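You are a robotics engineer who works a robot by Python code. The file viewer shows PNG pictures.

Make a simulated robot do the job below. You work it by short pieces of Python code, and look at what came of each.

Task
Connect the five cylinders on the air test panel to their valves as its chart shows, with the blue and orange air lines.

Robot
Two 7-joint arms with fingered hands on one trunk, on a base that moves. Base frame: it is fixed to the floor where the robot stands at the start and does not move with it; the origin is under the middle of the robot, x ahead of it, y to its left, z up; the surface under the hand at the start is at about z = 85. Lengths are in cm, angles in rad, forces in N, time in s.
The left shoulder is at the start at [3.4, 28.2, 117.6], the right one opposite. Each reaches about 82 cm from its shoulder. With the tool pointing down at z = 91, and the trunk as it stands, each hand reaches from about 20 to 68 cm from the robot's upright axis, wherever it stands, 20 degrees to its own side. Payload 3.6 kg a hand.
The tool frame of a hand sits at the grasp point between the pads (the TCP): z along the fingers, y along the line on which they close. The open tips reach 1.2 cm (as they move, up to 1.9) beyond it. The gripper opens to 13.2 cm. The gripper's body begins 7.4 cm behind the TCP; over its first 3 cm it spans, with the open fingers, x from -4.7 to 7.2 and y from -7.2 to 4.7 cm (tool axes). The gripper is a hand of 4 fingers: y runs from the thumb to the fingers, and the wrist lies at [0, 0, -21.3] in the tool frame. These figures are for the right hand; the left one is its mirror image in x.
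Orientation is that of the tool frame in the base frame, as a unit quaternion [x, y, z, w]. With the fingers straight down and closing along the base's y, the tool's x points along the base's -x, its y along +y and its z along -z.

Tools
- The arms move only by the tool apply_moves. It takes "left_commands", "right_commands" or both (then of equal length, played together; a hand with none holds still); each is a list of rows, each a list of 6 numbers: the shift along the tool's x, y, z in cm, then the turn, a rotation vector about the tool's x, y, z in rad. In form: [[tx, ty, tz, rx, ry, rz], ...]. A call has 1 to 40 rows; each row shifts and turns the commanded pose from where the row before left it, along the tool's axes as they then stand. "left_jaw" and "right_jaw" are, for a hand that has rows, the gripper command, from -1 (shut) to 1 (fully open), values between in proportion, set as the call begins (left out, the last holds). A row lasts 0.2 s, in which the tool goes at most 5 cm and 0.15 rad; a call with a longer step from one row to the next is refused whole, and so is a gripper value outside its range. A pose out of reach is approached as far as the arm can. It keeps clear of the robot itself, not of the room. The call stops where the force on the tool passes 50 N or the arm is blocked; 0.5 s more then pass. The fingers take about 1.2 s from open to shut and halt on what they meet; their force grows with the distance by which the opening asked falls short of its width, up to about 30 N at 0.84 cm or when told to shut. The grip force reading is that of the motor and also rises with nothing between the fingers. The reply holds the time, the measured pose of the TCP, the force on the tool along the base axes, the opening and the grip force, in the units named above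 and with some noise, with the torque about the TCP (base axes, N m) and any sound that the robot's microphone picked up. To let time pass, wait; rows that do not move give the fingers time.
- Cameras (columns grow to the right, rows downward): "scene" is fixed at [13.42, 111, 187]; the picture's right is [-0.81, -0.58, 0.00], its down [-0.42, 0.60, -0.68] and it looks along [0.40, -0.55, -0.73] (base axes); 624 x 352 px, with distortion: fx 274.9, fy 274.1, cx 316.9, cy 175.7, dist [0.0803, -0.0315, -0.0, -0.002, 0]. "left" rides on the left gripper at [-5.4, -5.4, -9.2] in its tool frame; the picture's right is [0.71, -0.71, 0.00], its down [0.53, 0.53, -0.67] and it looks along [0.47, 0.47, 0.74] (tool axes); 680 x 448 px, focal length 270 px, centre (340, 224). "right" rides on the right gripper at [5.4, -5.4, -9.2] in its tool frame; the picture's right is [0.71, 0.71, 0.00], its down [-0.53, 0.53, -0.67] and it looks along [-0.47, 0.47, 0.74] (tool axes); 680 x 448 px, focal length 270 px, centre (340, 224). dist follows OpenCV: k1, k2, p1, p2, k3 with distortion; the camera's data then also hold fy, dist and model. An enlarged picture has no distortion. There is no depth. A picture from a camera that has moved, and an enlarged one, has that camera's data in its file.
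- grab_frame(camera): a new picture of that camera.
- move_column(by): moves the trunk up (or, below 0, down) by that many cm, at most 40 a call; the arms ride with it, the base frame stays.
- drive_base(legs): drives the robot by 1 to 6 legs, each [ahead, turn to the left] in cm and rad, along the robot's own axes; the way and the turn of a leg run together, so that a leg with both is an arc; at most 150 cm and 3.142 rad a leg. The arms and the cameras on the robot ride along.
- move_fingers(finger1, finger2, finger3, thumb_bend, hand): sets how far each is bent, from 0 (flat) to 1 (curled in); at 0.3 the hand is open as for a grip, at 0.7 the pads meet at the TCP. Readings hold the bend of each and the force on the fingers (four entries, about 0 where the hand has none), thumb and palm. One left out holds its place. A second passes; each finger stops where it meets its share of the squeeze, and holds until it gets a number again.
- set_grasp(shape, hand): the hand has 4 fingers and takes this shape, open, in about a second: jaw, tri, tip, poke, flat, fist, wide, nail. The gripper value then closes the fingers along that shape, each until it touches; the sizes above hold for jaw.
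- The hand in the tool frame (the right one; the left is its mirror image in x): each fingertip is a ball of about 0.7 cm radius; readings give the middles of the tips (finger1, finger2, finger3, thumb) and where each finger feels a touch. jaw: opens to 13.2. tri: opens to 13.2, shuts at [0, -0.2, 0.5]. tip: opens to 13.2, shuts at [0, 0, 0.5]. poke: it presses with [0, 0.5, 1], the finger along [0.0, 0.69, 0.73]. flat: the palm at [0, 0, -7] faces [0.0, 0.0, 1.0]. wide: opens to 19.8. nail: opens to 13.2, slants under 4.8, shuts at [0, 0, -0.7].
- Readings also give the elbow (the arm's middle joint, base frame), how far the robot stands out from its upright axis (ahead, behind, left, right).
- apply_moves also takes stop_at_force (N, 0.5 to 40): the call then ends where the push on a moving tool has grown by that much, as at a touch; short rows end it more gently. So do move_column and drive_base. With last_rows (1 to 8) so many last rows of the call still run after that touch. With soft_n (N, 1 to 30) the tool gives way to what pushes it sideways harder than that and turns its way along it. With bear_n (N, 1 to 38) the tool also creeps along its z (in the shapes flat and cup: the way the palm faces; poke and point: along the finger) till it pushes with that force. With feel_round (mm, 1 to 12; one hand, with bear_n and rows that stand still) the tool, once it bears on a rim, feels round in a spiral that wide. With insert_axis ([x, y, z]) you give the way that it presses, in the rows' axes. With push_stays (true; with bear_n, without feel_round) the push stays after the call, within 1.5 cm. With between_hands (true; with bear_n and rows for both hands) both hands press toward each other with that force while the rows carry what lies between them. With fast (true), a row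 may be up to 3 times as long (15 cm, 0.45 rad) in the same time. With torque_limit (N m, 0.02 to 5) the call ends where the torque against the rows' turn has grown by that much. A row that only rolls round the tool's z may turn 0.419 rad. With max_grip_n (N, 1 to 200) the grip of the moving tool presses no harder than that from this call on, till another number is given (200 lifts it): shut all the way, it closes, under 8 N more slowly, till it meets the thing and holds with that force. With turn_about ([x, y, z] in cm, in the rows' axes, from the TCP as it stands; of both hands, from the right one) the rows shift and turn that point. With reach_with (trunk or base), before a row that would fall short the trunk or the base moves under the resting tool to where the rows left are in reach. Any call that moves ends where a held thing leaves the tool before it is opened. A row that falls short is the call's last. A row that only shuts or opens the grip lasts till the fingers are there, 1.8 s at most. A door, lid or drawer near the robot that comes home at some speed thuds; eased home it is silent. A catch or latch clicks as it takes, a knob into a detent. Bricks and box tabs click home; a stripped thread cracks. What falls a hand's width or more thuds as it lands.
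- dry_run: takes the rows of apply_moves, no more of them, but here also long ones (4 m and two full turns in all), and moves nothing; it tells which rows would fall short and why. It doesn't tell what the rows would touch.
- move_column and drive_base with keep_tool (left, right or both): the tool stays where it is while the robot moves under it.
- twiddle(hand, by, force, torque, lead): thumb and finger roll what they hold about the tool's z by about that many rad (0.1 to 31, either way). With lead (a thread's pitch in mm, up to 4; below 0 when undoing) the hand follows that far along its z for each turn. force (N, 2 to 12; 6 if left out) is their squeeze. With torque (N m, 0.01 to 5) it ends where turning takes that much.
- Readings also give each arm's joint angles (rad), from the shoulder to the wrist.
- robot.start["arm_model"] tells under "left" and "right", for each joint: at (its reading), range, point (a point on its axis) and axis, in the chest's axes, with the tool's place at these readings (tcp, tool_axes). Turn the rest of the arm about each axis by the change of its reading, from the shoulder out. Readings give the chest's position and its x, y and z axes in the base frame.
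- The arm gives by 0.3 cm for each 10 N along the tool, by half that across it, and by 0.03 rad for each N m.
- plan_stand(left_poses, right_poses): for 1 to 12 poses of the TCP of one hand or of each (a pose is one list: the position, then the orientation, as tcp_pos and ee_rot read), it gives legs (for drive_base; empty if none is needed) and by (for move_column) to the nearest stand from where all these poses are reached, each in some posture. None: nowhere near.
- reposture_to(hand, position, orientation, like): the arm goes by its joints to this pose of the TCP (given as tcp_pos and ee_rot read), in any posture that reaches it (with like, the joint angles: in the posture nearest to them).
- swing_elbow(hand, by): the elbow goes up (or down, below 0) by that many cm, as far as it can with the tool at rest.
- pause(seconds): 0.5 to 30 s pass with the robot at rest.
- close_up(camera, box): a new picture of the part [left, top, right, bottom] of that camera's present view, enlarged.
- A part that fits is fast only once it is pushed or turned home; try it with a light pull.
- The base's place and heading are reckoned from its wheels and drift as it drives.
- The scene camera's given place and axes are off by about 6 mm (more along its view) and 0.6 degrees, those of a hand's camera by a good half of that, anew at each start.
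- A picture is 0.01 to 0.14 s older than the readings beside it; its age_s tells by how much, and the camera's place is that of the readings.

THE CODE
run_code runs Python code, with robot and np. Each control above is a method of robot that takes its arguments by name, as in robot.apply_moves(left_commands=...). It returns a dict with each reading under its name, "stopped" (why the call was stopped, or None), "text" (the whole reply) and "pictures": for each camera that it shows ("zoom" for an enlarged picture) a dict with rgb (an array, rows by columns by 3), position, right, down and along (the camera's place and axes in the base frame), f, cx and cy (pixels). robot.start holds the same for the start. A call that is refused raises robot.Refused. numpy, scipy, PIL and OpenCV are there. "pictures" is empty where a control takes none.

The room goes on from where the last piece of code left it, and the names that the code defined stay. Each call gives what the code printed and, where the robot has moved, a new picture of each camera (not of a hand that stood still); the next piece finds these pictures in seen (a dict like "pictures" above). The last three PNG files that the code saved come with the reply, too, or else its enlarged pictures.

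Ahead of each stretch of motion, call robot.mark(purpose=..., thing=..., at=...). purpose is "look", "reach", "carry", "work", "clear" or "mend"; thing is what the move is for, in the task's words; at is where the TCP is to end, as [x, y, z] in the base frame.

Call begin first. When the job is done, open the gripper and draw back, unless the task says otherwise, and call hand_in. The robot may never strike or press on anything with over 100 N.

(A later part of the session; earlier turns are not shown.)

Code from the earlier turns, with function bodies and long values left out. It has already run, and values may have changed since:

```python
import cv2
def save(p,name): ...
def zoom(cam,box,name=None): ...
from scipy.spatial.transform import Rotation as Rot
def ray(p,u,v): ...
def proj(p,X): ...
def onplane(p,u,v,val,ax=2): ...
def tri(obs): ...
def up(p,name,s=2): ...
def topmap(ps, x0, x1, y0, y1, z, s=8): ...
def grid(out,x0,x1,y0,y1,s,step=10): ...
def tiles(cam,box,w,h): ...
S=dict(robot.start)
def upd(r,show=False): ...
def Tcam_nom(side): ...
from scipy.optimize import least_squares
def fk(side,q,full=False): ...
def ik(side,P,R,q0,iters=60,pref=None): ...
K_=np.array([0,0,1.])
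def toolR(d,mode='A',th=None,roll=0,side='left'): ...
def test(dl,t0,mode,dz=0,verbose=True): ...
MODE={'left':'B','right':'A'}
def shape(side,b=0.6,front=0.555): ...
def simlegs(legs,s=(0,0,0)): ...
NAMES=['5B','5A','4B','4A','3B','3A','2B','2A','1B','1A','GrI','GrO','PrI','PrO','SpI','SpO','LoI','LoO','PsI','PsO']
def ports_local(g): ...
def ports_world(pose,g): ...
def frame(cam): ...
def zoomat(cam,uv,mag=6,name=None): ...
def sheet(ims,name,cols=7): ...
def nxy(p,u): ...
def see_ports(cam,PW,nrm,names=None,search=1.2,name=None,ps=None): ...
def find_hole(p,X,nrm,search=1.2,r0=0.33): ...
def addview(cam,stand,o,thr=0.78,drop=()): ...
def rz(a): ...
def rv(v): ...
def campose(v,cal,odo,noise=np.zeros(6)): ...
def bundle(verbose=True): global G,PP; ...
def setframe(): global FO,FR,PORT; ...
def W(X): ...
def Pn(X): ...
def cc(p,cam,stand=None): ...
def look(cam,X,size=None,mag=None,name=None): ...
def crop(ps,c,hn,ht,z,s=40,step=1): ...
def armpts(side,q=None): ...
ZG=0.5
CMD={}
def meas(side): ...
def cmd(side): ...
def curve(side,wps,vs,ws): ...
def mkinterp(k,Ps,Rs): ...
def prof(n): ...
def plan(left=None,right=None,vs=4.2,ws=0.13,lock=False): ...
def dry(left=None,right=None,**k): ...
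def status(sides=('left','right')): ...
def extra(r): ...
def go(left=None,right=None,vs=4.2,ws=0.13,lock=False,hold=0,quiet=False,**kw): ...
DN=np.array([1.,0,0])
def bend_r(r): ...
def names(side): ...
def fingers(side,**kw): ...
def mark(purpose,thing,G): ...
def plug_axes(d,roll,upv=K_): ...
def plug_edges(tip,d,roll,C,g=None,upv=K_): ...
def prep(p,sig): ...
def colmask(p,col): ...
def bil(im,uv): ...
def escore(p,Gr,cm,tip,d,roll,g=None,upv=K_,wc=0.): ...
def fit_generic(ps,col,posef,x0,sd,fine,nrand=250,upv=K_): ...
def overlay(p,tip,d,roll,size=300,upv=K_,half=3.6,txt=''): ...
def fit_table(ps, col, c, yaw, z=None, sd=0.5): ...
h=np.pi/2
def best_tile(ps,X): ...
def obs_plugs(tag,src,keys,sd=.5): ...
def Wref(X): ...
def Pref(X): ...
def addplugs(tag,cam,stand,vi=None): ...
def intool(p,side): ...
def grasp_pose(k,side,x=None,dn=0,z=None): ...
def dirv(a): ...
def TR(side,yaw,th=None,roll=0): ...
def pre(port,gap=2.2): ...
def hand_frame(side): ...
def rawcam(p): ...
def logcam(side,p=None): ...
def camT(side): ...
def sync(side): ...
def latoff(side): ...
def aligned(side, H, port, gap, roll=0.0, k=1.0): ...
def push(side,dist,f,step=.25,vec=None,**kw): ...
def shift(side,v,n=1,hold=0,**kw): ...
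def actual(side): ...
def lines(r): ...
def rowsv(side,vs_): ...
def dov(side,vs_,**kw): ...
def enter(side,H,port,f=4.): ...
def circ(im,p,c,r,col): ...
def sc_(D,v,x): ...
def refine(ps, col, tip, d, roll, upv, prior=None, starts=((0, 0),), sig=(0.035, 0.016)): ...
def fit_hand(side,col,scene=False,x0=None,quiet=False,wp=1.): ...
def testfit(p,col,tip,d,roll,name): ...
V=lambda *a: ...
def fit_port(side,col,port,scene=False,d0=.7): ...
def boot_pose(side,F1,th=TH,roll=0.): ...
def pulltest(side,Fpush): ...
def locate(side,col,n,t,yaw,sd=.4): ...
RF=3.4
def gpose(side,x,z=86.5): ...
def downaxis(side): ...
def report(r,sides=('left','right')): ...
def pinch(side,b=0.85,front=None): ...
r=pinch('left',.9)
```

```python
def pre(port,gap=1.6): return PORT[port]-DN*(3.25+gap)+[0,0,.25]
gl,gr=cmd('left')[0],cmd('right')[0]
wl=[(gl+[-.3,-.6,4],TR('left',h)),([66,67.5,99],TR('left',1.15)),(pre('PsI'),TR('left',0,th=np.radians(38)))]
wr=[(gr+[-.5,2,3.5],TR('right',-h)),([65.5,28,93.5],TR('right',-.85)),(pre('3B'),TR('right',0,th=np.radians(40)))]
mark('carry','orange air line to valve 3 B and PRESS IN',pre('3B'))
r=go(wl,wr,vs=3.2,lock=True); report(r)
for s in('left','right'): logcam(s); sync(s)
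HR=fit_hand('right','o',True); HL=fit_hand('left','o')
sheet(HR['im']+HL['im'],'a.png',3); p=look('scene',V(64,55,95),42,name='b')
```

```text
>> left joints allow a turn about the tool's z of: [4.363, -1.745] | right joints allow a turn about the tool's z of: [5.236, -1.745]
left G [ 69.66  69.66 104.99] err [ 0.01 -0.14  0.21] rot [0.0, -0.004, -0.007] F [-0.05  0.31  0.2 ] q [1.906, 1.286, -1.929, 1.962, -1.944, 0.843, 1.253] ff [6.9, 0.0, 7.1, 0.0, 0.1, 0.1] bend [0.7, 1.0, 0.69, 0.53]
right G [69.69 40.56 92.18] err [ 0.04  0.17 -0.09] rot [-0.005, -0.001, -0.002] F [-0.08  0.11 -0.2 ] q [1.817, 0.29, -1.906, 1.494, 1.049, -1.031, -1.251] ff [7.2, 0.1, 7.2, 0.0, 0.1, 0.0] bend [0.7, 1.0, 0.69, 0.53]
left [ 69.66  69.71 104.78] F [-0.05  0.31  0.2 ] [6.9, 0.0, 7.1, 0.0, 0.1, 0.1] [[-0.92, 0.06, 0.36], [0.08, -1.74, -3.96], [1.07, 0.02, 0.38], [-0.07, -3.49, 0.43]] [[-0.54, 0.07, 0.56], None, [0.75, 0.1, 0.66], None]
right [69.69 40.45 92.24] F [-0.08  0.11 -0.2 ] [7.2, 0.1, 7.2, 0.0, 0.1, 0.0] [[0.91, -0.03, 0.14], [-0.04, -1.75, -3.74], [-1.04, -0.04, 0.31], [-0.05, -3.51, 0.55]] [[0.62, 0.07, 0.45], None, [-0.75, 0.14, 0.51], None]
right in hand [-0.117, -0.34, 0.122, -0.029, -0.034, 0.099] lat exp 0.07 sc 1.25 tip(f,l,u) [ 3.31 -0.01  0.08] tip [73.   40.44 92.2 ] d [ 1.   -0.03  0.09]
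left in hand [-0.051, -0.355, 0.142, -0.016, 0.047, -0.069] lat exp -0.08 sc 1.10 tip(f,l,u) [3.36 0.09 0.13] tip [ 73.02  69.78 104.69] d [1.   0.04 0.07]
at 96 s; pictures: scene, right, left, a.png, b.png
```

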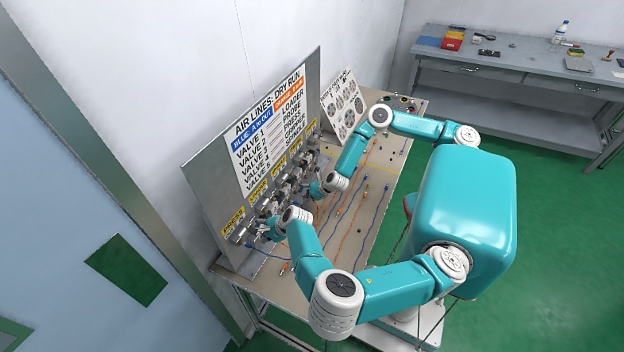

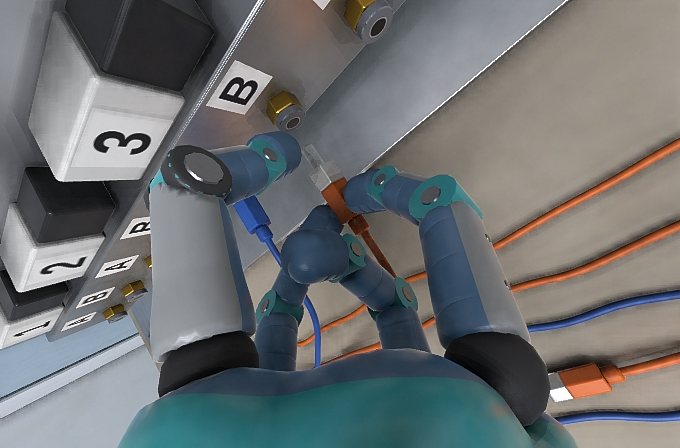

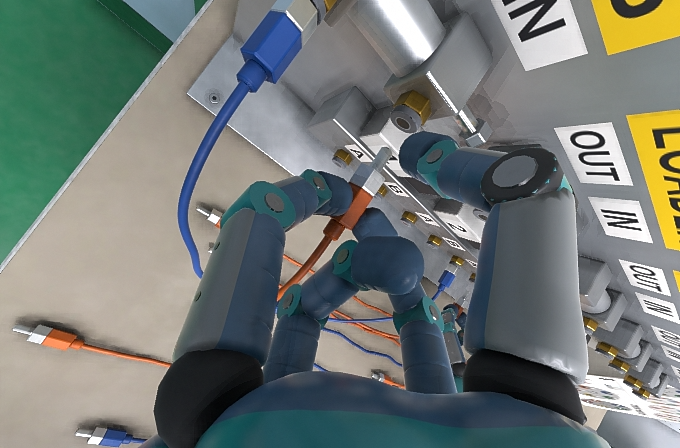

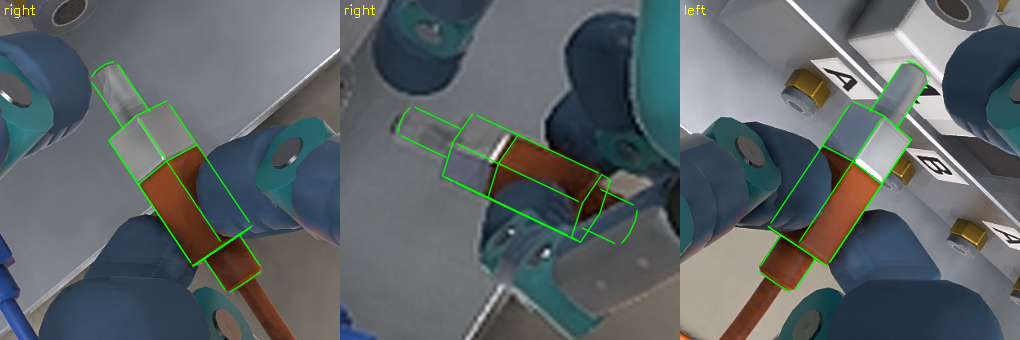

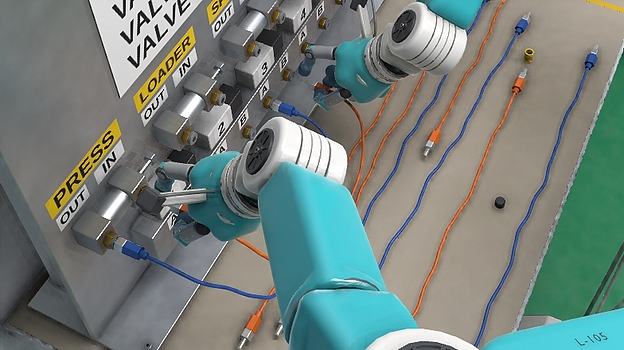

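```python
OFF={'left':np.zeros(3),'right':np.zeros(3),'scene':np.zeros(3)}
_cc=cc
def cc(p,cam,stand=None):
    q=_cc(p,cam,stand); q['position']=q['position']+OFF[cam]; return q
_upd=upd
def upd(r,show=False):
    OFF['left']=np.zeros(3); OFF['right']=np.zeros(3); return _upd(r,show)
_hf=hand_frame
def hand_frame(side):
    g,F=_hf(side); return g+OFF[side],F
USED=set(['3A','PsO'])
def pnp(side,near=22,extra_used=(),search=.45,sg=.09):
    OFF[side]=np.zeros(3); f=cc(frame(side),side); obs=[]
    ks=sorted([k for k in NAMES if k not in USED and k not in extra_used],key=lambda k:np.linalg.norm(PORT[k]-f['position']))
    for k in ks:
        X=PORT[k]; v=X-f['position']; dist=v@f['along']
        if dist<3 or np.linalg.norm(v)>near or v[0]/np.linalg.norm(v)<.17: continue
        uv=proj(f,X)
        if not(8<uv[0]<672 and 8<uv[1]<440): continue
        px=f['rgb'][int(uv[1])-2:int(uv[1])+3,int(uv[0])-2:int(uv[0])+3].reshape(-1,3).mean(0)
        if px[2]>1.35*px[0]+5: continue
        p=cc(zoomat(side,uv,float(np.clip(dist/3.5,2.5,6))),side); u,c,w=find_hole(p,X,DN,search)
        if c>.8: obs.append((k,ray(p,*u)[1],c))
        if len(obs)>=5: break
    if not obs: print(side,'pnp: no holes'); return []
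    def res(x):
        r=[x[:3]/sg,x[3:]/.002]
        for k,d,c in obs:
            v=PORT[k]-f['position']-x[:3]; d=rv(x[3:])@d; r.append((v-d*(v@d))/.015)
        return np.concatenate(r)
    s=least_squares(res,np.zeros(6),loss='soft_l1'); x=s.x
    g=_hf(side)[0]+DN*3; OFF[side]=x[:3]+np.cross(x[3:],g-f['position'])
    print(side,'pnp',[o[0] for o in obs],'off',OFF[side],'cost %.1f'%s.cost); return obs
def aligned(side,H,port,gap,k=1.):
    g,F=hand_frame(side); R=cmd(side)[1]; d=F@H['d']; ax=np.cross(d,DN); a=np.arcsin(np.linalg.norm(ax))
    Q=rv(ax/(np.linalg.norm(ax)+1e-9)*a*k); return PORT[port]-DN*gap-Q@F@H['tip']-OFF[side],Q@R
def measure(side,col,scene=False,x0=None):
    sync(side); pnp(side); return fit_hand(side,col,scene,x0)
def show(*Hs,name='a.png'): sheet([i for H in Hs for i in H['im']],name,4)
HR=measure('right','o',False,HR['x']); HL=measure('left','o',False,HL['x'])
aR=aligned('right',HR,'3B',.5); aL=aligned('left',HL,'PsI',.5)
mark('carry','orange air line to valve 3 B and PRESS IN',aR[0])
r=go([aL],[aR],vs=.8,ws=.04,hold=1,quiet=True)
HR=measure('right','o',False,HR['x']); HL=measure('left','o',False,HL['x']); print(PORT['3B'],PORT['PsI']); show(HR,HL)
```

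```text
right pnp ['4A'] off [0.06 0.07 0.03] cost 0.5
right in hand [-0.152, -0.286, 0.087, -0.032, -0.012, 0.065] lat exp 0.07 sc 0.83 tip(f,l,u) [3.28 0.02 0.01] tip [73.03 40.55 92.17] d [ 1.   -0.01  0.05]
left pnp ['PsI'] off [0.01 0.01 0.  ] cost 0.0
left in hand [-0.053, -0.35, 0.142, -0.017, 0.048, -0.069] lat exp -0.08 sc 1.11 tip(f,l,u) [3.36 0.09 0.14] tip [ 73.04  69.79 104.7 ] d [1.   0.04 0.07]
  >> left joints allow a turn about the tool's z of: [4.014, -1.92] | right joints allow a turn about the tool's z of: [5.411, -1.745]
right pnp ['4A'] off [0.05 0.12 0.02] cost 0.8
right in hand [-0.112, -0.452, 0.113, -0.028, -0.029, 0.135] lat exp 0.07 sc 0.88 tip(f,l,u) [ 3.31  0.04 -0.06] tip [74.13 40.47 91.83] d [ 1.   -0.02  0.02]
left pnp: no holes
left in hand [-0.061, -0.339, 0.145, -0.015, 0.041, -0.052] lat exp -0.07 sc 1.16 tip(f,l,u) [3.35 0.09 0.16] tip [ 73.86  69.76 104.49] d [ 1. -0.  0.]
[74.5  40.39 92.02] [ 74.51  69.81 104.53]
at 98 s; pictures: scene, right, left, a.png
```

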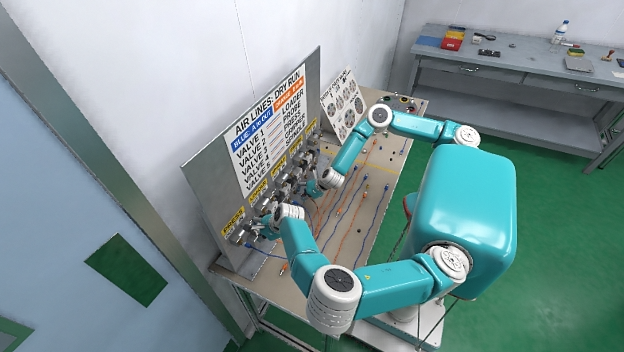

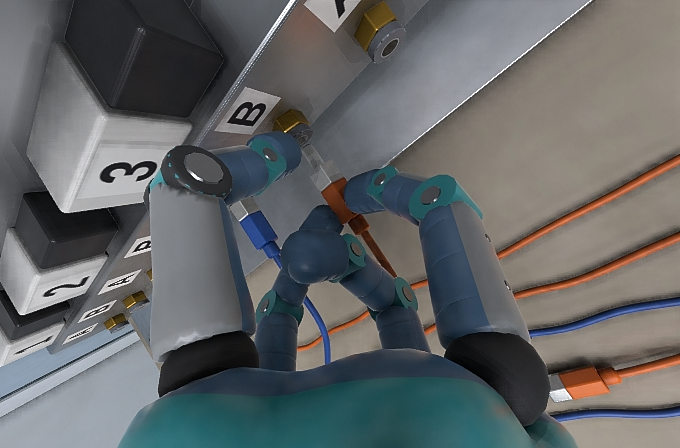

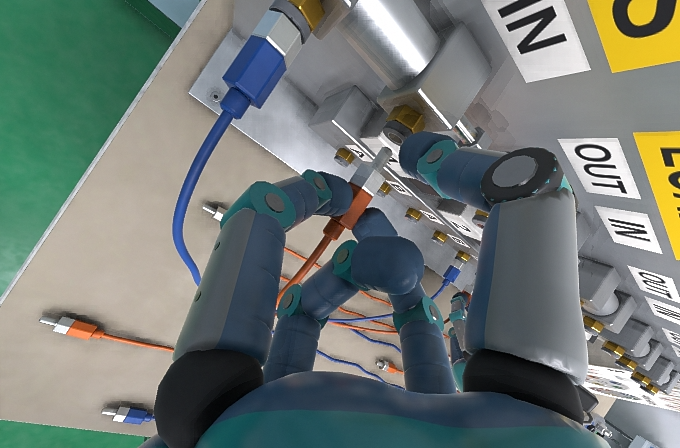

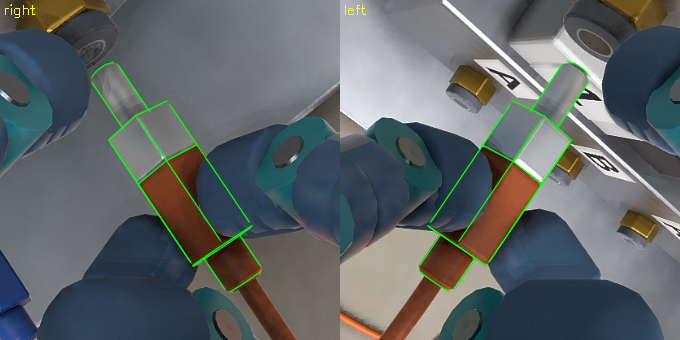

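```python
def find_hole(p,X,nrm,search=.5,r0=0.33):
    s=50; tt=np.cross(K_,nrm); ext=search+0.7; n=int(ext*s)
    a=np.arange(-n,n+1)/s; A,B=np.meshgrid(a,a)
    P=X+A.ravel()[:,None]*tt+B.ravel()[:,None]*K_
    uv=proj(p,P).reshape(2*n+1,2*n+1,2).astype(np.float32)
    w=cv2.remap(np.asarray(p['rgb']).astype(np.float32),uv[...,0]-.5,uv[...,1]-.5,cv2.INTER_LINEAR,borderMode=cv2.BORDER_REPLICATE)
    gr=cv2.GaussianBlur(np.log(w.mean(2)+15),(0,0),1.0); gx=cv2.Sobel(gr,cv2.CV_32F,1,0)/8; gy=cv2.Sobel(gr,cv2.CV_32F,0,1)/8
    mg=np.hypot(gx,gy); k=1/(mg+.012); gx*=k; gy*=k
    m=int(.5*s); b=np.arange(-m,m+1)/s; bx,by=np.meshgrid(b,b); rr=np.hypot(bx,by)+1e-6
    w1=np.exp(-((rr-r0)/.018)**2); w2=np.exp(-((rr-.415)/.018)**2); T=.65*w1/w1.sum()-.35*w2/w2.sum()
    c=cv2.matchTemplate(gx,(T*bx/rr).astype(np.float32),cv2.TM_CCORR)+cv2.matchTemplate(gy,(T*by/rr).astype(np.float32),cv2.TM_CCORR)
    j,i=np.unravel_index(c.argmax(),c.shape); di=dj=0
    if 0<i<c.shape[1]-1 and 0<j<c.shape[0]-1:
        di=.5*(c[j,i-1]-c[j,i+1])/(c[j,i-1]-2*c[j,i]+c[j,i+1]-1e-9); dj=.5*(c[j-1,i]-c[j+1,i])/(c[j-1,i]-2*c[j,i]+c[j+1,i]-1e-9)
    Xf=X+(i+di+m-n)/s*tt+(j+dj+m-n)/s*K_
    u=proj(p,Xf); w2=np.clip(w*1.3,0,255).astype(np.uint8).copy(); cv2.circle(w2,(int(round(i+di+m)),int(round(j+dj+m))),int(.52*s),(0,255,0),1)
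    return u,float(c.max()),w2[::-1,::-1].copy()
HIM=[]
def pnp(side,near=24,search=.45,sg=.09,thr=.27):
    OFF[side]=np.zeros(3); f=cc(frame(side),side); obs=[]; HIM.clear()
    ks=sorted([k for k in NAMES if k not in USED],key=lambda k:np.linalg.norm(PORT[k]-f['position']))
    for k in ks:
        X=PORT[k]; v=X-f['position']; dist=v@f['along']
        if dist<3 or np.linalg.norm(v)>near or v[0]/np.linalg.norm(v)<.15: continue
        uv=proj(f,X)
        if not(8<uv[0]<672 and 8<uv[1]<440): continue
        px=f['rgb'][int(uv[1])-2:int(uv[1])+3,int(uv[0])-2:int(uv[0])+3].reshape(-1,3).mean(0)
        if px[2]>1.5*px[0]+5: continue
        p=cc(zoomat(side,uv,float(np.clip(dist/3.,3,6))),side); u,c,w=find_hole(p,X,DN,search)
        cv2.putText(w,'%s %.2f'%(k,c),(2,12),0,.45,(255,255,0),1); HIM.append(w)
        if c>thr: obs.append((k,ray(p,*u)[1],c))
        if len(obs)>=4: break
    if not obs: print(side,'pnp: no holes'); return []
    def res(x):
        r=[x[:3]/sg,x[3:]/.002]
        for k,d,c in obs:
            v=PORT[k]-f['position']-x[:3]; d=rv(x[3:])@d; r.append((v-d*(v@d))/.015)
        return np.concatenate(r)
    s=least_squares(res,np.zeros(6),loss='soft_l1'); x=s.x
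    g=_hf(side)[0]+DN*3; OFF[side]=x[:3]+np.cross(x[3:],g-f['position'])
    print(side,'pnp',[(o[0],round(o[2],2)) for o in obs],'off',OFF[side],'cost %.1f'%s.cost); return obs
HR=measure('right','o',True,HR['x']); im=list(HIM); HL=measure('left','o',False,HL['x']); sheet(im+HIM,'b.png',10); show(HR,HL)
```

```text
right pnp [('4A', 0.77), ('3B', 0.51)] off [ 0.1   0.12 -0.03] cost 1.3
right in hand [-0.179, -0.214, 0.083, -0.03, -0.009, 0.027] lat exp 0.07 sc 1.22 tip(f,l,u) [ 3.26 -0.    0.07] tip [74.13 40.42 91.89] d [ 1.   -0.   -0.01]
left pnp [('PsI', 0.75), ('LoO', 0.42)] off [0.08 0.02 0.01] cost 0.4
left in hand [-0.061, -0.339, 0.145, -0.015, 0.04, -0.051] lat exp -0.07 sc 1.16 tip(f,l,u) [3.35 0.09 0.16] tip [ 73.94  69.77 104.51] d [ 1. -0.  0.]
at 98 s; pictures: b.png, a.png
```

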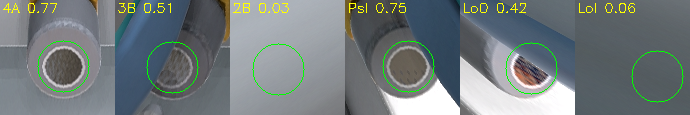

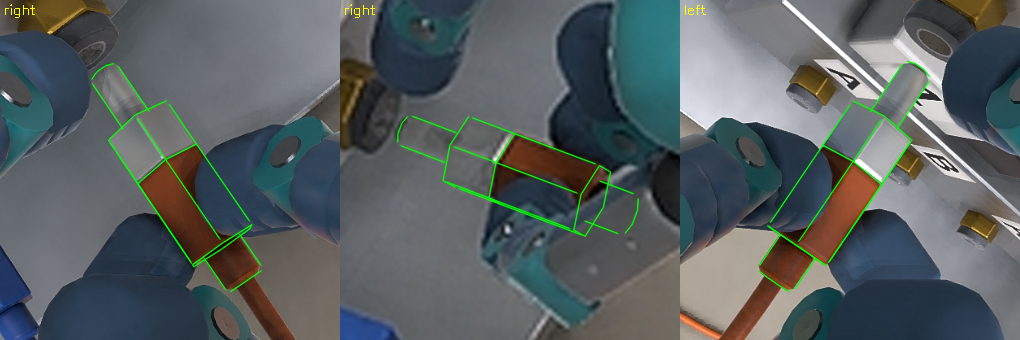

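```python
def tiperr(side,H,port):
    g,F=hand_frame(side); return PORT[port]-(g+F@H['tip'])
def enter(side,e,f=3.5,depth=.7):
    adv=e[0]+depth; n=int(np.ceil(adv/.22))
    v=[np.array([0,e[1],e[2]])] if np.hypot(e[1],e[2])>.03 else []
    r,Fo,mv=dov(side,v+[DN*adv/n]*n,stop_at_force=f); print('  depth by travel %.2f'%(mv[0]-e[0]),[t for t in (r.get(side+'_touch') or []) if t is not None]); return r,Fo,mv[0]-e[0]
eR=tiperr('right',HR,'3B'); eL=tiperr('left',HL,'PsI'); print(eR,eL)
mark('work','orange air line into valve 3 B',PORT['3B']-DN*2.7)
enter('right',eR)
mark('work','orange air line into PRESS IN',PORT['PsI']-DN*2.7)
enter('left',eL)
USED|={'3B','PsI'}
pnp('right'); FR_=fit_port('right','o','3B',d0=.5); pnp('left'); FL_=fit_port('left','o','PsI',d0=.5); show(FR_,FL_)
```

```text
[ 0.37 -0.02  0.13] [0.57 0.03 0.02]
right moved [ 0.78 -0.05  0.16] F [-0.9   0.04 -0.3 ] ff [7.9, 0.0, 8.0, 0.1, 0.0, 0.0] | stopped in row 6 (right hand): the force on the tool changed by as much as was asked; the commanded pose now lies on the row's line, as far along as t
  depth by travel 0.40 [[0.64, 0.11, 0.63], [-0.71, -0.02, 0.64]]
left moved [ 0.91 -0.03  0.02] F [ 0.39 -0.77 -0.4 ] ff [7.0, 0.0, 8.1, 0.0, 0.0, 0.0] | stopped in row 7 (left hand): the force on the tool changed by as much as was asked; the commanded pose now lies on the row's line, as far along as th
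  depth by travel 0.35 [[-0.42, 0.33, 0.92], [0.83, 0.11, 1.13]]
right pnp [('4A', 0.76)] off [0.05 0.12 0.02] cost 0.8
3B depth 0.35 pitch 0.041 yaw 0.001 roll -0.03 off [0.05 0.04] sc 0.83
left pnp [('LoO', 0.75)] off [ 0.08  0.04 -0.02] cost 0.5
PsI depth 0.28 pitch 0.211 yaw 0.066 roll -0.25 off [0.04 0.08] sc 0.87
at 102 s; pictures: scene, right, left, a.png
```

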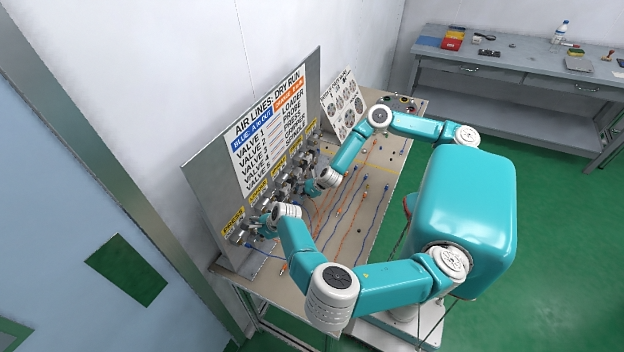

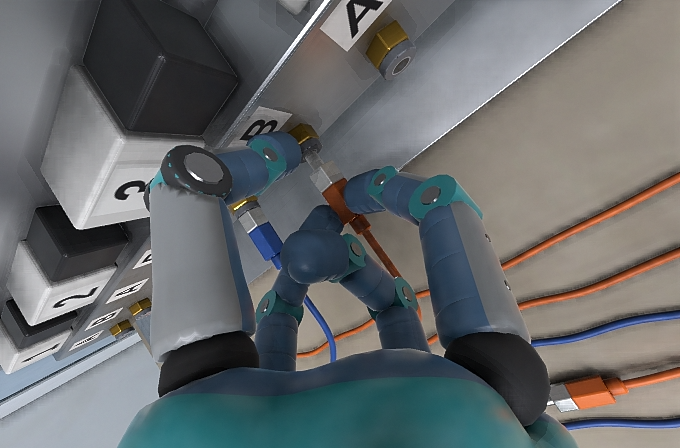

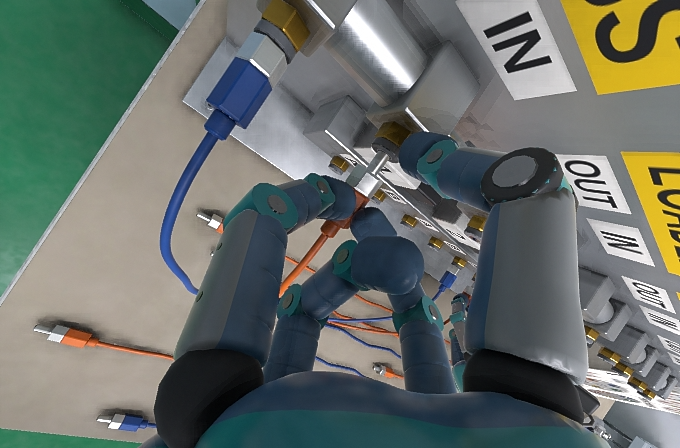

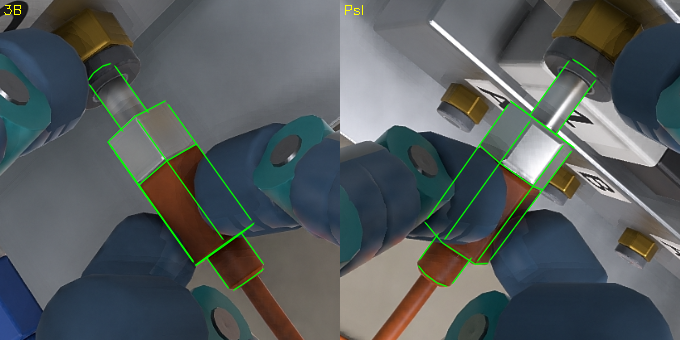

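```python
def opn(side,r_=1.8):
    (a,c),fr,_=names(side); r=upd(robot.move_fingers(hand=side,**{a:float(bend_r(r_)),c:float(bend_r(r_))})); 
    if lines(r): print(lines(r))
    return r
mark('work','orange air line into PRESS IN (new grip behind the plug body)',PORT['PsI']-DN*4.2)
opn('left'); 
mark('work','orange air line into valve 3 B (new grip behind the plug body)',PORT['3B']-DN*4.2)
opn('right')
sync('left'); sync('right')
pnp('right'); FR_=fit_port('right','o','3B',d0=.35); pnp('left'); FL_=fit_port('left','o','PsI',d0=.3); show(FR_,FL_)
```

```text
right pnp [('4A', 0.74)] off [0.06 0.12 0.02] cost 0.9
3B depth 0.31 pitch 0.153 yaw 0.010 roll -0.05 off [0.07 0.01] sc 0.92
left pnp [('LoO', 0.76)] off [ 0.09  0.04 -0.02] cost 0.5
PsI depth 0.25 pitch 0.219 yaw 0.040 roll -0.23 off [0.   0.01] sc 1.13
at 104 s; pictures: scene, right, left, a.png
```

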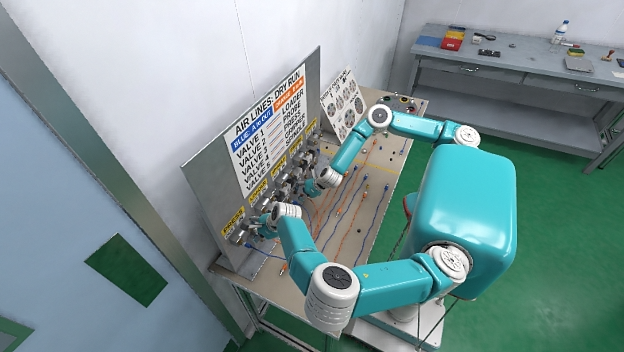

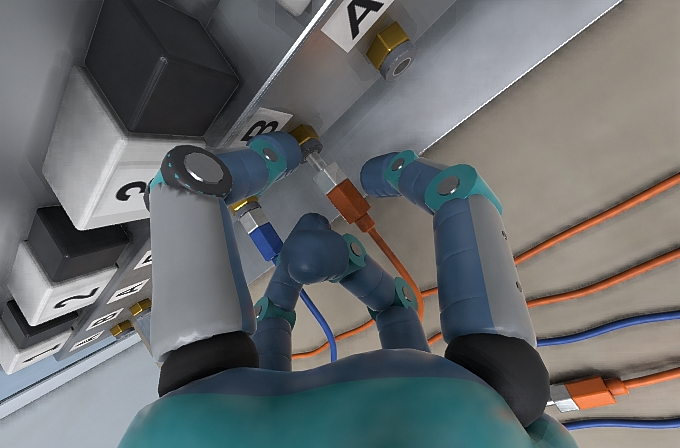

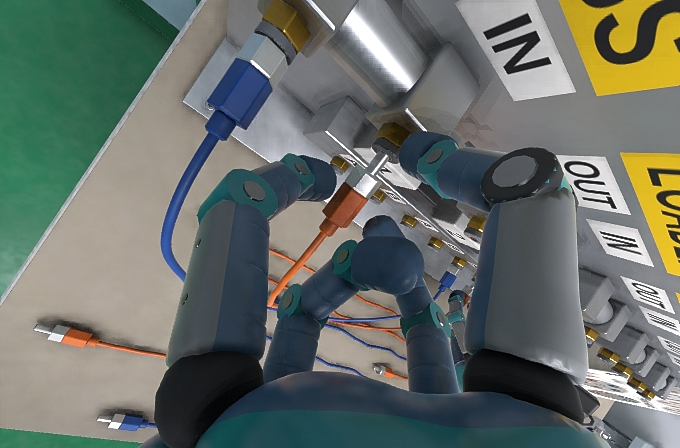

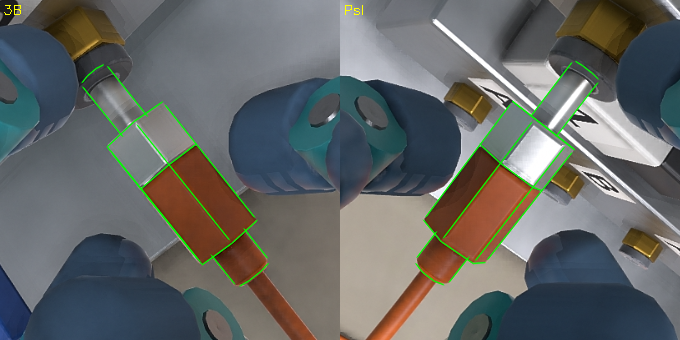

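```python
def bootpose(side,F1,roll=0.):
    d=F1['d']; c=F1['tip']-d*4.5; th=min(np.radians(48),np.radians(38)+np.arcsin(d[2]))
    R=TR(side,np.arctan2(d[1],d[0])*.5,th=th,roll=roll); return c+d*.07-.36*Rot.from_rotvec(DN*roll).apply(K_)-OFF[side],R,OFF[side].copy()
def rows_of(side,poses):
    P,R=CMD[side]; rows=[];T=[]
    for g,Rg in poses:
        Pw=W(g-ZG*Rg[:,2]); Rw=FR@Rg; rows.append([float(a) for a in np.r_[R.T@(Pw-P),Rot.from_matrix(R.T@Rw).as_rotvec()]]); P,R=Pw,Rw; T.append((P,R))
    return rows,T
def home(jobs,f=18):
    # jobs: side -> (F1,port,off)
    out={};TT={};g0={}
    for s,(F1,port,off) in jobs.items():
        g,R=cmd(s); c=PORT[port]+DN*.15-off; ax=np.cross(F1['d'],DN); poses=[]
        for u in(.35,.7,1.): Q=rv(ax*u); poses.append((c+Q@(g-c)+DN*.12*u,Q@R))
        adv=1.27-F1['depth']+.62-.12; gl,Rl=poses[-1]
        for i in range(7): poses.append((gl+DN*adv*(i+1)/7,Rl))
        out[s+'_commands'],TT[s]=rows_of(s,poses); g0[s]=g
    r=upd(robot.apply_moves(**out,stop_at_force=f)); print('home:',lines(r)); Fs={}
    for s in jobs:
        if r['stopped']: sync(s)
        else: CMD[s]=TT[s][-1]
        Fs[s]=FR.T@np.array(r[s+'_contact_force']); print(' ',s,'F',Fs[s],'ff',r[s+'_finger forces'][:4],'G',actual(s)[0])
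    return r,Fs
def pull(Fs):
    out={}
    for s,F in Fs.items():
        back=.045*max(0,-F[0])+.38; out[s+'_commands']=rowsv(s,[V(-back/2,0,0)]*2+[V(0,0,0)]*2); P,Rw=CMD[s]; CMD[s]=(P+FR@V(-back,0,0),Rw)
    r=upd(robot.apply_moves(**out)); print('pull:',{s:(FR.T@np.array(r.get(s+'_mean force') or r[s+'_contact_force'])).round(1).tolist() for s in Fs},lines(r)); return r
bR=bootpose('right',FR_); bL=bootpose('left',FL_); print(bR[0],bL[0])
r=go([bL[:2]],[bR[:2]],vs=.8,ws=.07,hold=1,quiet=True)
pinch('left'); pinch('right')
mark('work','orange air line into valve 3 B and PRESS IN',PORT['3B']-DN*3.1)
r,Fs=home({'right':(FR_,'3B',bR[2]),'left':(FL_,'PsI',bL[2])})
pnp('right'); FR_=fit_port('right','o','3B',d0=1.2); pnp('left'); FL_=fit_port('left','o','PsI',d0=1.2); show(FR_,FL_)
```

```text
[70.37 40.3  90.97] [ 70.35  69.59 103.23]
  >> left joints allow a turn about the tool's z of: [5.061, -2.618] | right joints allow a turn about the tool's z of: [5.236, -1.222]
left pinch tips [[-0.6, -0.02, 0.03], [0.76, 0.0, 0.04]] ff [9.7, 0.0, 9.4, 0.1] touch [[-0.28, -0.06, -0.04], [0.37, -0.13, -0.09]] F [ 0.05  0.3  -0.3 ] 
right pinch tips [[0.3, 0.02, -0.24], [-0.46, 0.02, -0.22]] ff [0.0, 0.1, 0.1, 0.0] touch [] F [-0.17 -0.48  0.2 ] 
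home: stopped in row 10 (left hand): the force on the tool changed by as much as was asked; the commanded pose now lies on the row's line, as far along as the tool got
  right F [-4.76 -0.69 -0.2 ] ff [0.0, 0.1, 0.1, 0.0] G [70.89 40.57 91.6 ]
  left F [-6.52  0.39  0.1 ] ff [9.9, 0.0, 8.6, 0.0] G [ 70.82  69.86 104.01]
right pnp [('4A', 0.71)] off [0.1  0.05 0.04] cost 0.8
3B depth 0.68 pitch -0.011 yaw -0.209 roll 1.76 off [-0.03  0.04] sc 0.64
left pnp: no holes
PsI depth 0.74 pitch 0.021 yaw 0.096 roll -0.10 off [0.06 0.07] sc 0.80
at 110 s; pictures: scene, right, left, a.png
```

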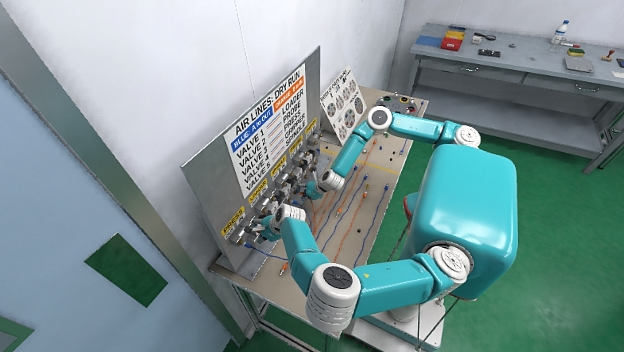

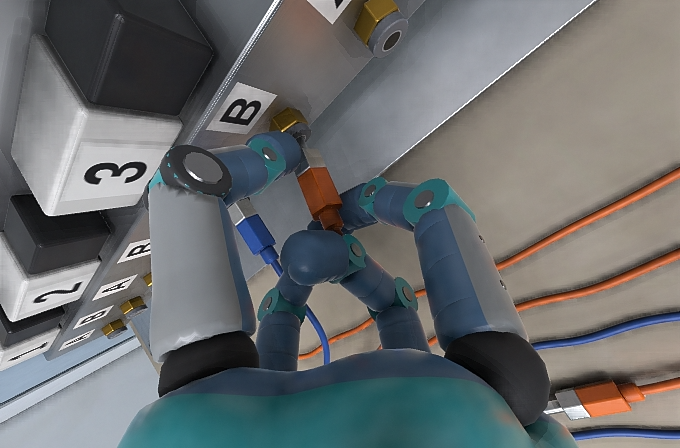

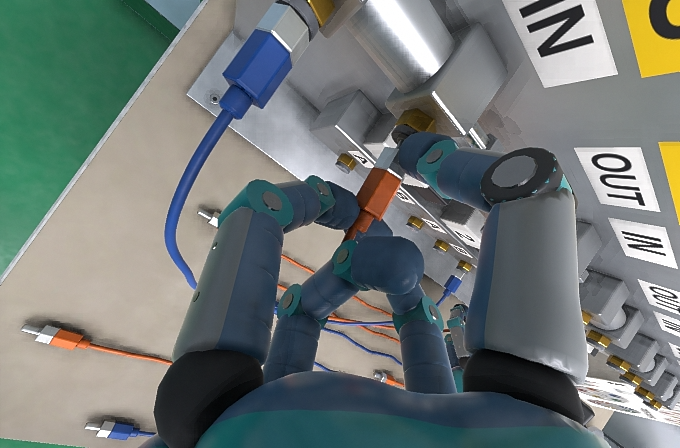

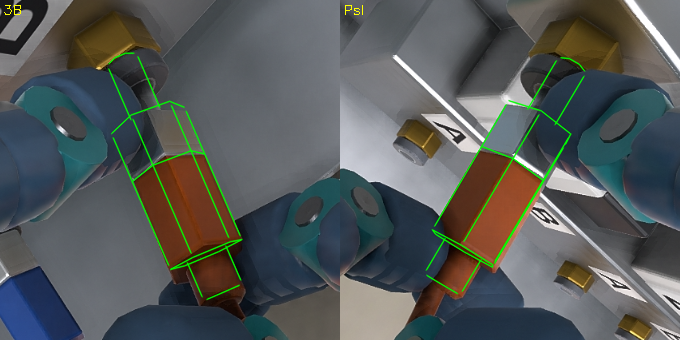

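```python
def fit_port(side,col,port,scene=False,d0=.7,p0=.03,sdp=.08):
    X=PORT[port]; ps=[]
    if side: ps.append(look(side,X-DN*2.0,6.8))
    if scene: ps.append(look('scene',X-DN*2,mag=6))
    def posef(x):  # depth, pitch, yaw, roll
        d=np.array([np.cos(x[1])*np.cos(x[2]),np.cos(x[1])*np.sin(x[2]),np.sin(x[1])]); return X+DN*.2+d*(x[0]-.2),d,x[3]
    x,sc=fit_generic(ps[:1],col,posef,[d0,p0,0,0],[.25,sdp,.015,.3],[.06,.03,.02,.12],nrand=500)
    def prior(t,d,r):
        e=t+d*((X[0]+.2-t[0])/d[0])-X; return .004*((e[1]/.04)**2+(e[2]/.04)**2+(d[1]/.04)**2)
    (tip,d,ro),sc=refine(ps,col,*posef(x),K_,prior,starts=((0,0),(.08,0),(-.08,0),(.16,0),(-.16,0)))
    print(port,'depth %.2f pitch %.3f yaw %.3f roll %.2f'%(tip[0]-X[0],d[2],d[1],ro),'off',(tip-X)[1:],'sc %.2f'%sc,'boot',tip-d*4.5-X)
    return dict(depth=tip[0]-X[0],sc=sc,tip=tip,d=d,im=[overlay(q,tip,d,ro,size=340,half=3.2,txt=port) for q in ps],ps=ps)
sync('right'); sync('left'); pnp('right'); pnp('left')
FR_=fit_port('right','o','3B',True,d0=.65,p0=-.08); FL_=fit_port('left','o','PsI',d0=.7,p0=-.04); show(FR_,FL_)
print(cmd('right')[0],cmd('left')[0],S['left_fingertips'],S['right_fingertips'],r.get('left_touch'),r.get('right_touch'))
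sheet([cv2.convertScaleAbs(np.asarray(F['ps'][0]['rgb']).astype(np.uint8),alpha=1.5) for F in(FR_,FL_)],'b.png',2)
```

```text
right pnp [('4A', 0.71)] off [0.1  0.05 0.04] cost 0.8
left pnp: no holes
3B depth 0.17 pitch -0.320 yaw -0.043 roll -0.03 off [-0.    0.04] sc 1.24 boot [-4.09  0.19  1.48]
PsI depth 0.75 pitch 0.018 yaw 0.092 roll -0.10 off [0.04 0.05] sc 0.80 boot [-3.73 -0.37 -0.03]
[70.89 40.57 91.6 ] [ 70.82  69.86 104.01] [[-0.56, 0.05, -0.15], [0.08, -1.74, -3.96], [0.61, -0.02, -0.12], [-0.07, -3.49, 0.43]] [[0.2, 0.01, -0.33], [-0.05, -1.68, -3.92], [-0.28, 0.0, -0.27], [-0.05, -3.51, 0.55]] [[-0.23, -0.22, -0.16], None, [0.46, -0.31, 0.17], [0.14, -3.07, 0.98]] [None, None, None, [-0.12, -2.95, 0.81]]
at 110 s; pictures: a.png, b.png
```

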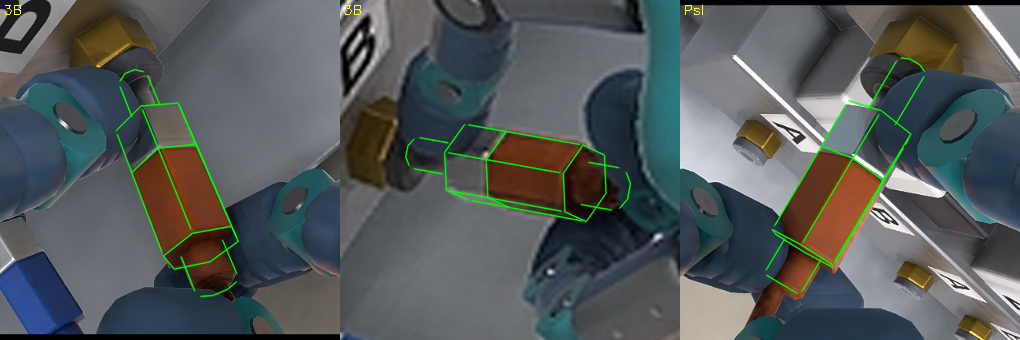

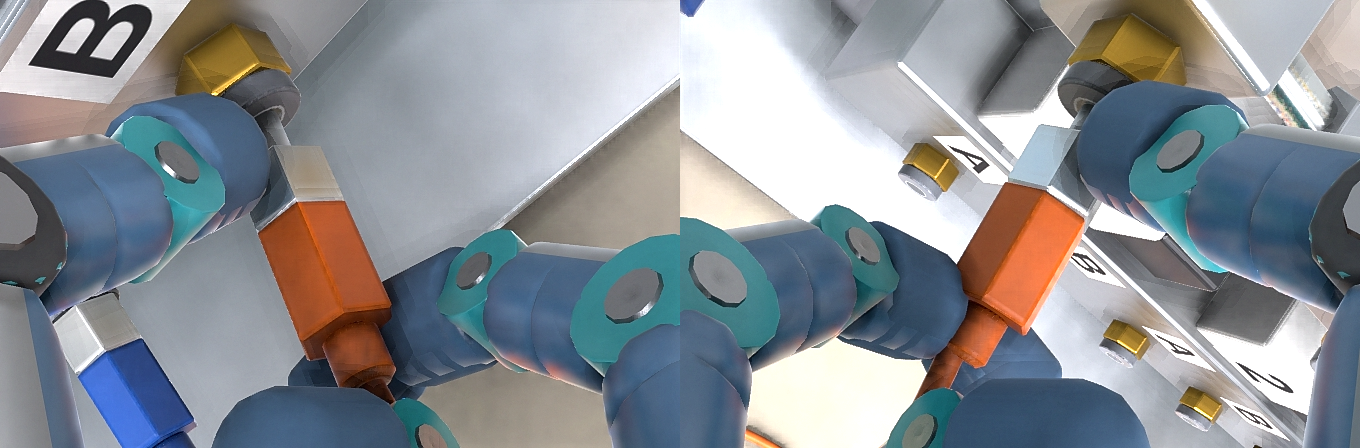

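```python
mark('mend','orange air line in valve 3 B (plug canted)',cmd('right')[0]+V(0,0,-1.45))
r,Fo,mv=dov('right',[V(-.08,-.05,-.45),V(-.03,-.05,-.5),V(0,-.05,-.5),V(0,0,0)])
pnp('right'); FR_=fit_port('right','o','3B',True,d0=.25,p0=0); print(r.get('right_touch'))
mark('mend','orange air line in PRESS IN (plug canted)',cmd('left')[0]+V(-.3,0,-.4))
r,Fo,mv=dov('left',[V(-.15,0,-.2),V(-.1,0,-.2)]); opn('left'); sync('left'); pnp('left'); FL_=fit_port('left','o','PsI',d0=.6); show(FR_,FL_)
```

```text
right moved [ 0.06 -0.03 -0.63] F [-6.06  0.73 15.3 ] ff [0.0, 0.0, 0.0, 0.1, 20.3, 0.1] | 
right pnp [('4A', 0.76), ('2A', 0.34)] off [0.16 0.06 0.03] cost 1.3
3B depth 0.67 pitch 0.083 yaw -0.184 roll 0.19 off [-0.07  0.08] sc 0.98 boot [-3.74  0.76 -0.29]
[None, None, None, [0.05, -3.18, 0.75]]
left moved [-0.02 -0.06 -0.29] F [1.69 1.76 1.8 ] ff [6.2, 0.1, 0.0, 0.1, 6.2, 0.1] | 
left pnp: no holes
PsI depth 0.74 pitch 0.107 yaw 0.049 roll 0.23 off [0.05 0.07] sc 0.92 boot [-3.72 -0.18 -0.41]
at 115 s; pictures: scene, right, left, a.png
```

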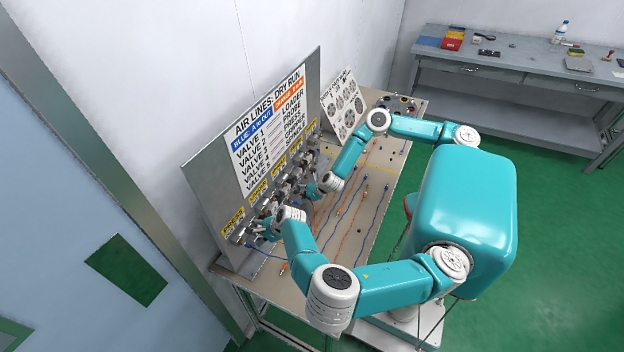

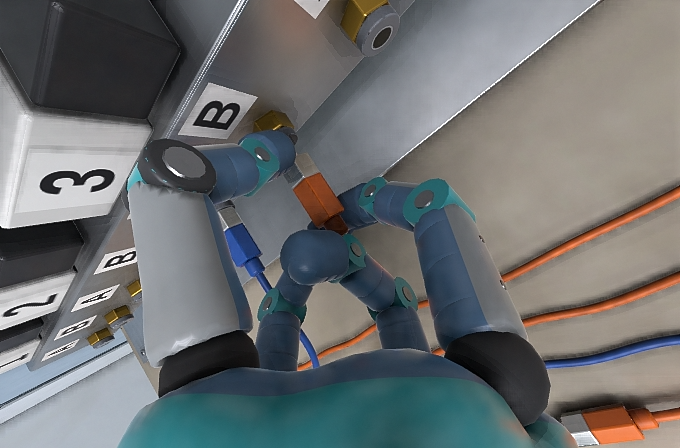

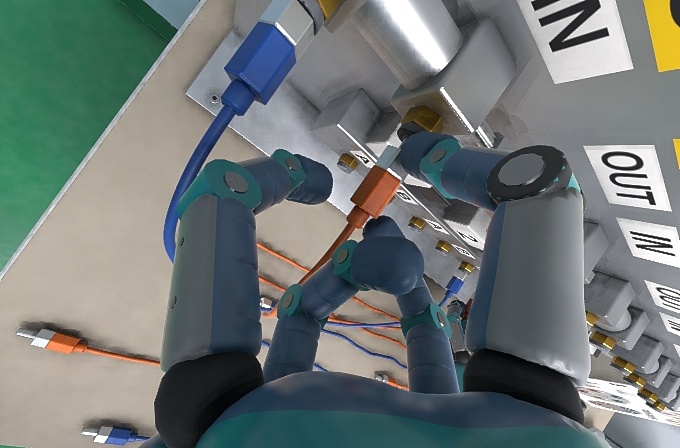

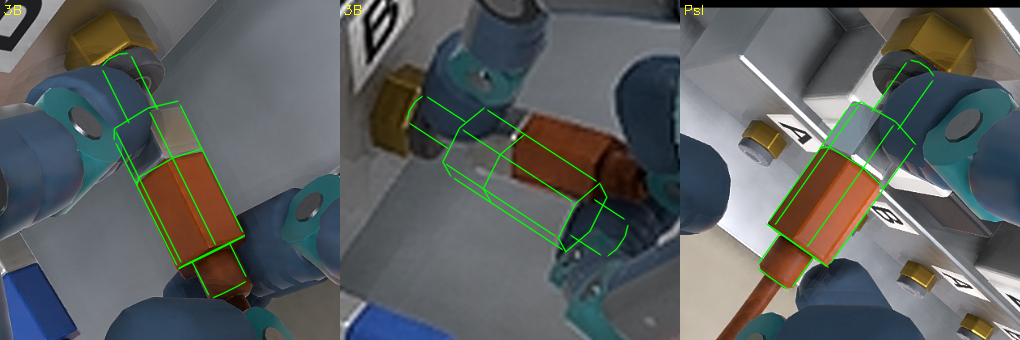

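```python
mark('mend','orange air line in valve 3 B (plug canted)',cmd('right')[0]+V(0,0,1.35))
r,Fo,mv=dov('right',[V(0,0,.65),V(0,0,.65),V(0,0,0)])
fingers('right',finger1=bend_r(1.25),finger3=bend_r(1.25),thumb_bend=bend_r(4.1))
sync('right'); pnp('right'); FR_=fit_port('right','o','3B',True,d0=.25,p0=0.05,sdp=.15); print(cmd('right')[0],S.get('right_touch')); show(FR_)
```

```text
right moved [-0.12 -0.11  0.94] F [-2.3   0.15 -0.3 ] ff [0.1, 0.0, 0.0, 0.1, 7.5, 0.1] | 
right [0.66, 1.0, 0.66, 0.49] [[1.29, -0.02, 0.62], [-0.03, -1.69, -3.84], [-1.39, 0.0, 0.51], [0.02, -4.05, 0.39]] [0.0, 0.0, 0.1, 0.0, 0.1, 0.1] F [-0.35  0.36  0.  ] None
right pnp [('4A', 0.78)] off [0.08 0.03 0.03] cost 0.4
3B depth 0.62 pitch 0.133 yaw 0.004 roll 0.00 off [-0.04  0.09] sc 0.62 boot [-3.84 -0.06 -0.51]
[71.22 40.31 91.28] [None, None, None, [-0.04, -2.55, 0.27]]
at 117 s; pictures: scene, right, left, a.png
```

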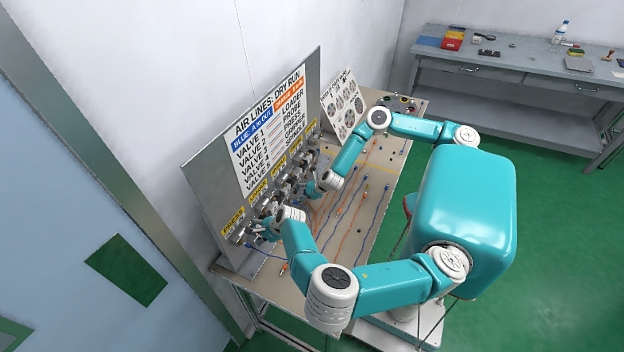

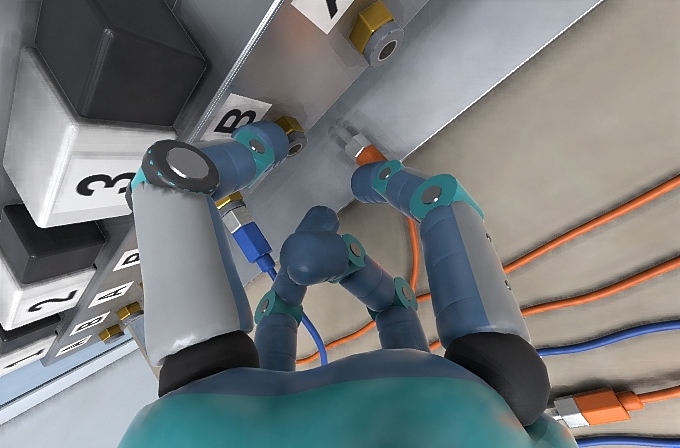

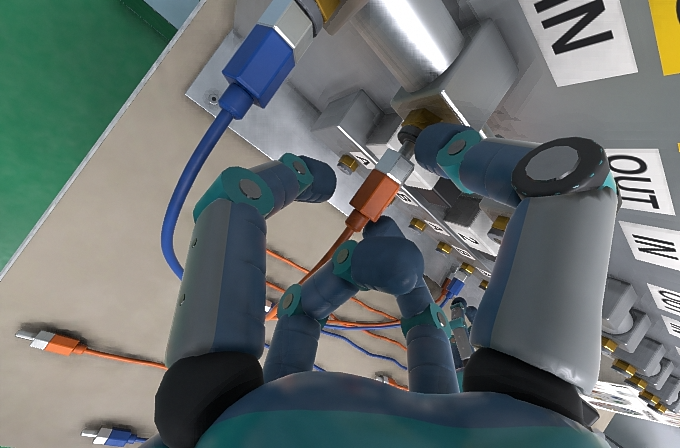

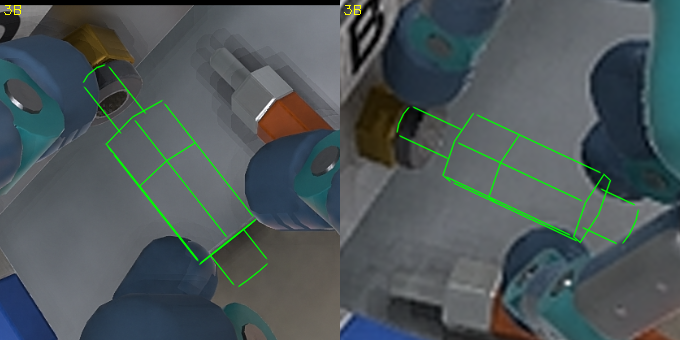

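```python
print(S['left_fingertips'],S['left_finger forces'],S['left_bend'],FR.T@np.array(S['left_contact_force']))
sync('left'); print(cmd('left')[0]); pnp('left'); FL_=fit_port('left','o','PsI',d0=.6)
ps=[look('right',V(72.5,39.5,86),9),look('scene',V(72.5,39.5,86),mag=6)]
sheet([np.asarray(p['rgb']).astype(np.uint8) for p in ps]+[cv2.convertScaleAbs(np.asarray(FL_['ps'][0]['rgb']).astype(np.uint8),alpha=1.3)]+FL_['im'],'a.png',2)
```

```text
[[-1.85, 0.05, 0.43], [0.08, -1.74, -3.96], [1.85, 0.03, 0.5], [-0.07, -3.7, 0.44]] [0.1, 0.0, 0.0, 0.0, 2.3, 0.1] [0.63, 1.0, 0.63, 0.5] [-1.74 -0.14 -0.2 ]
[ 70.85  69.82 103.47]
left pnp [('LoO', 0.45)] off [ 0.04  0.04 -0.04] cost 0.3
PsI depth 0.58 pitch 0.103 yaw 0.036 roll -0.18 off [0.02 0.03] sc 1.22 boot [-3.89 -0.14 -0.43]
at 117 s; pictures: a.png
```

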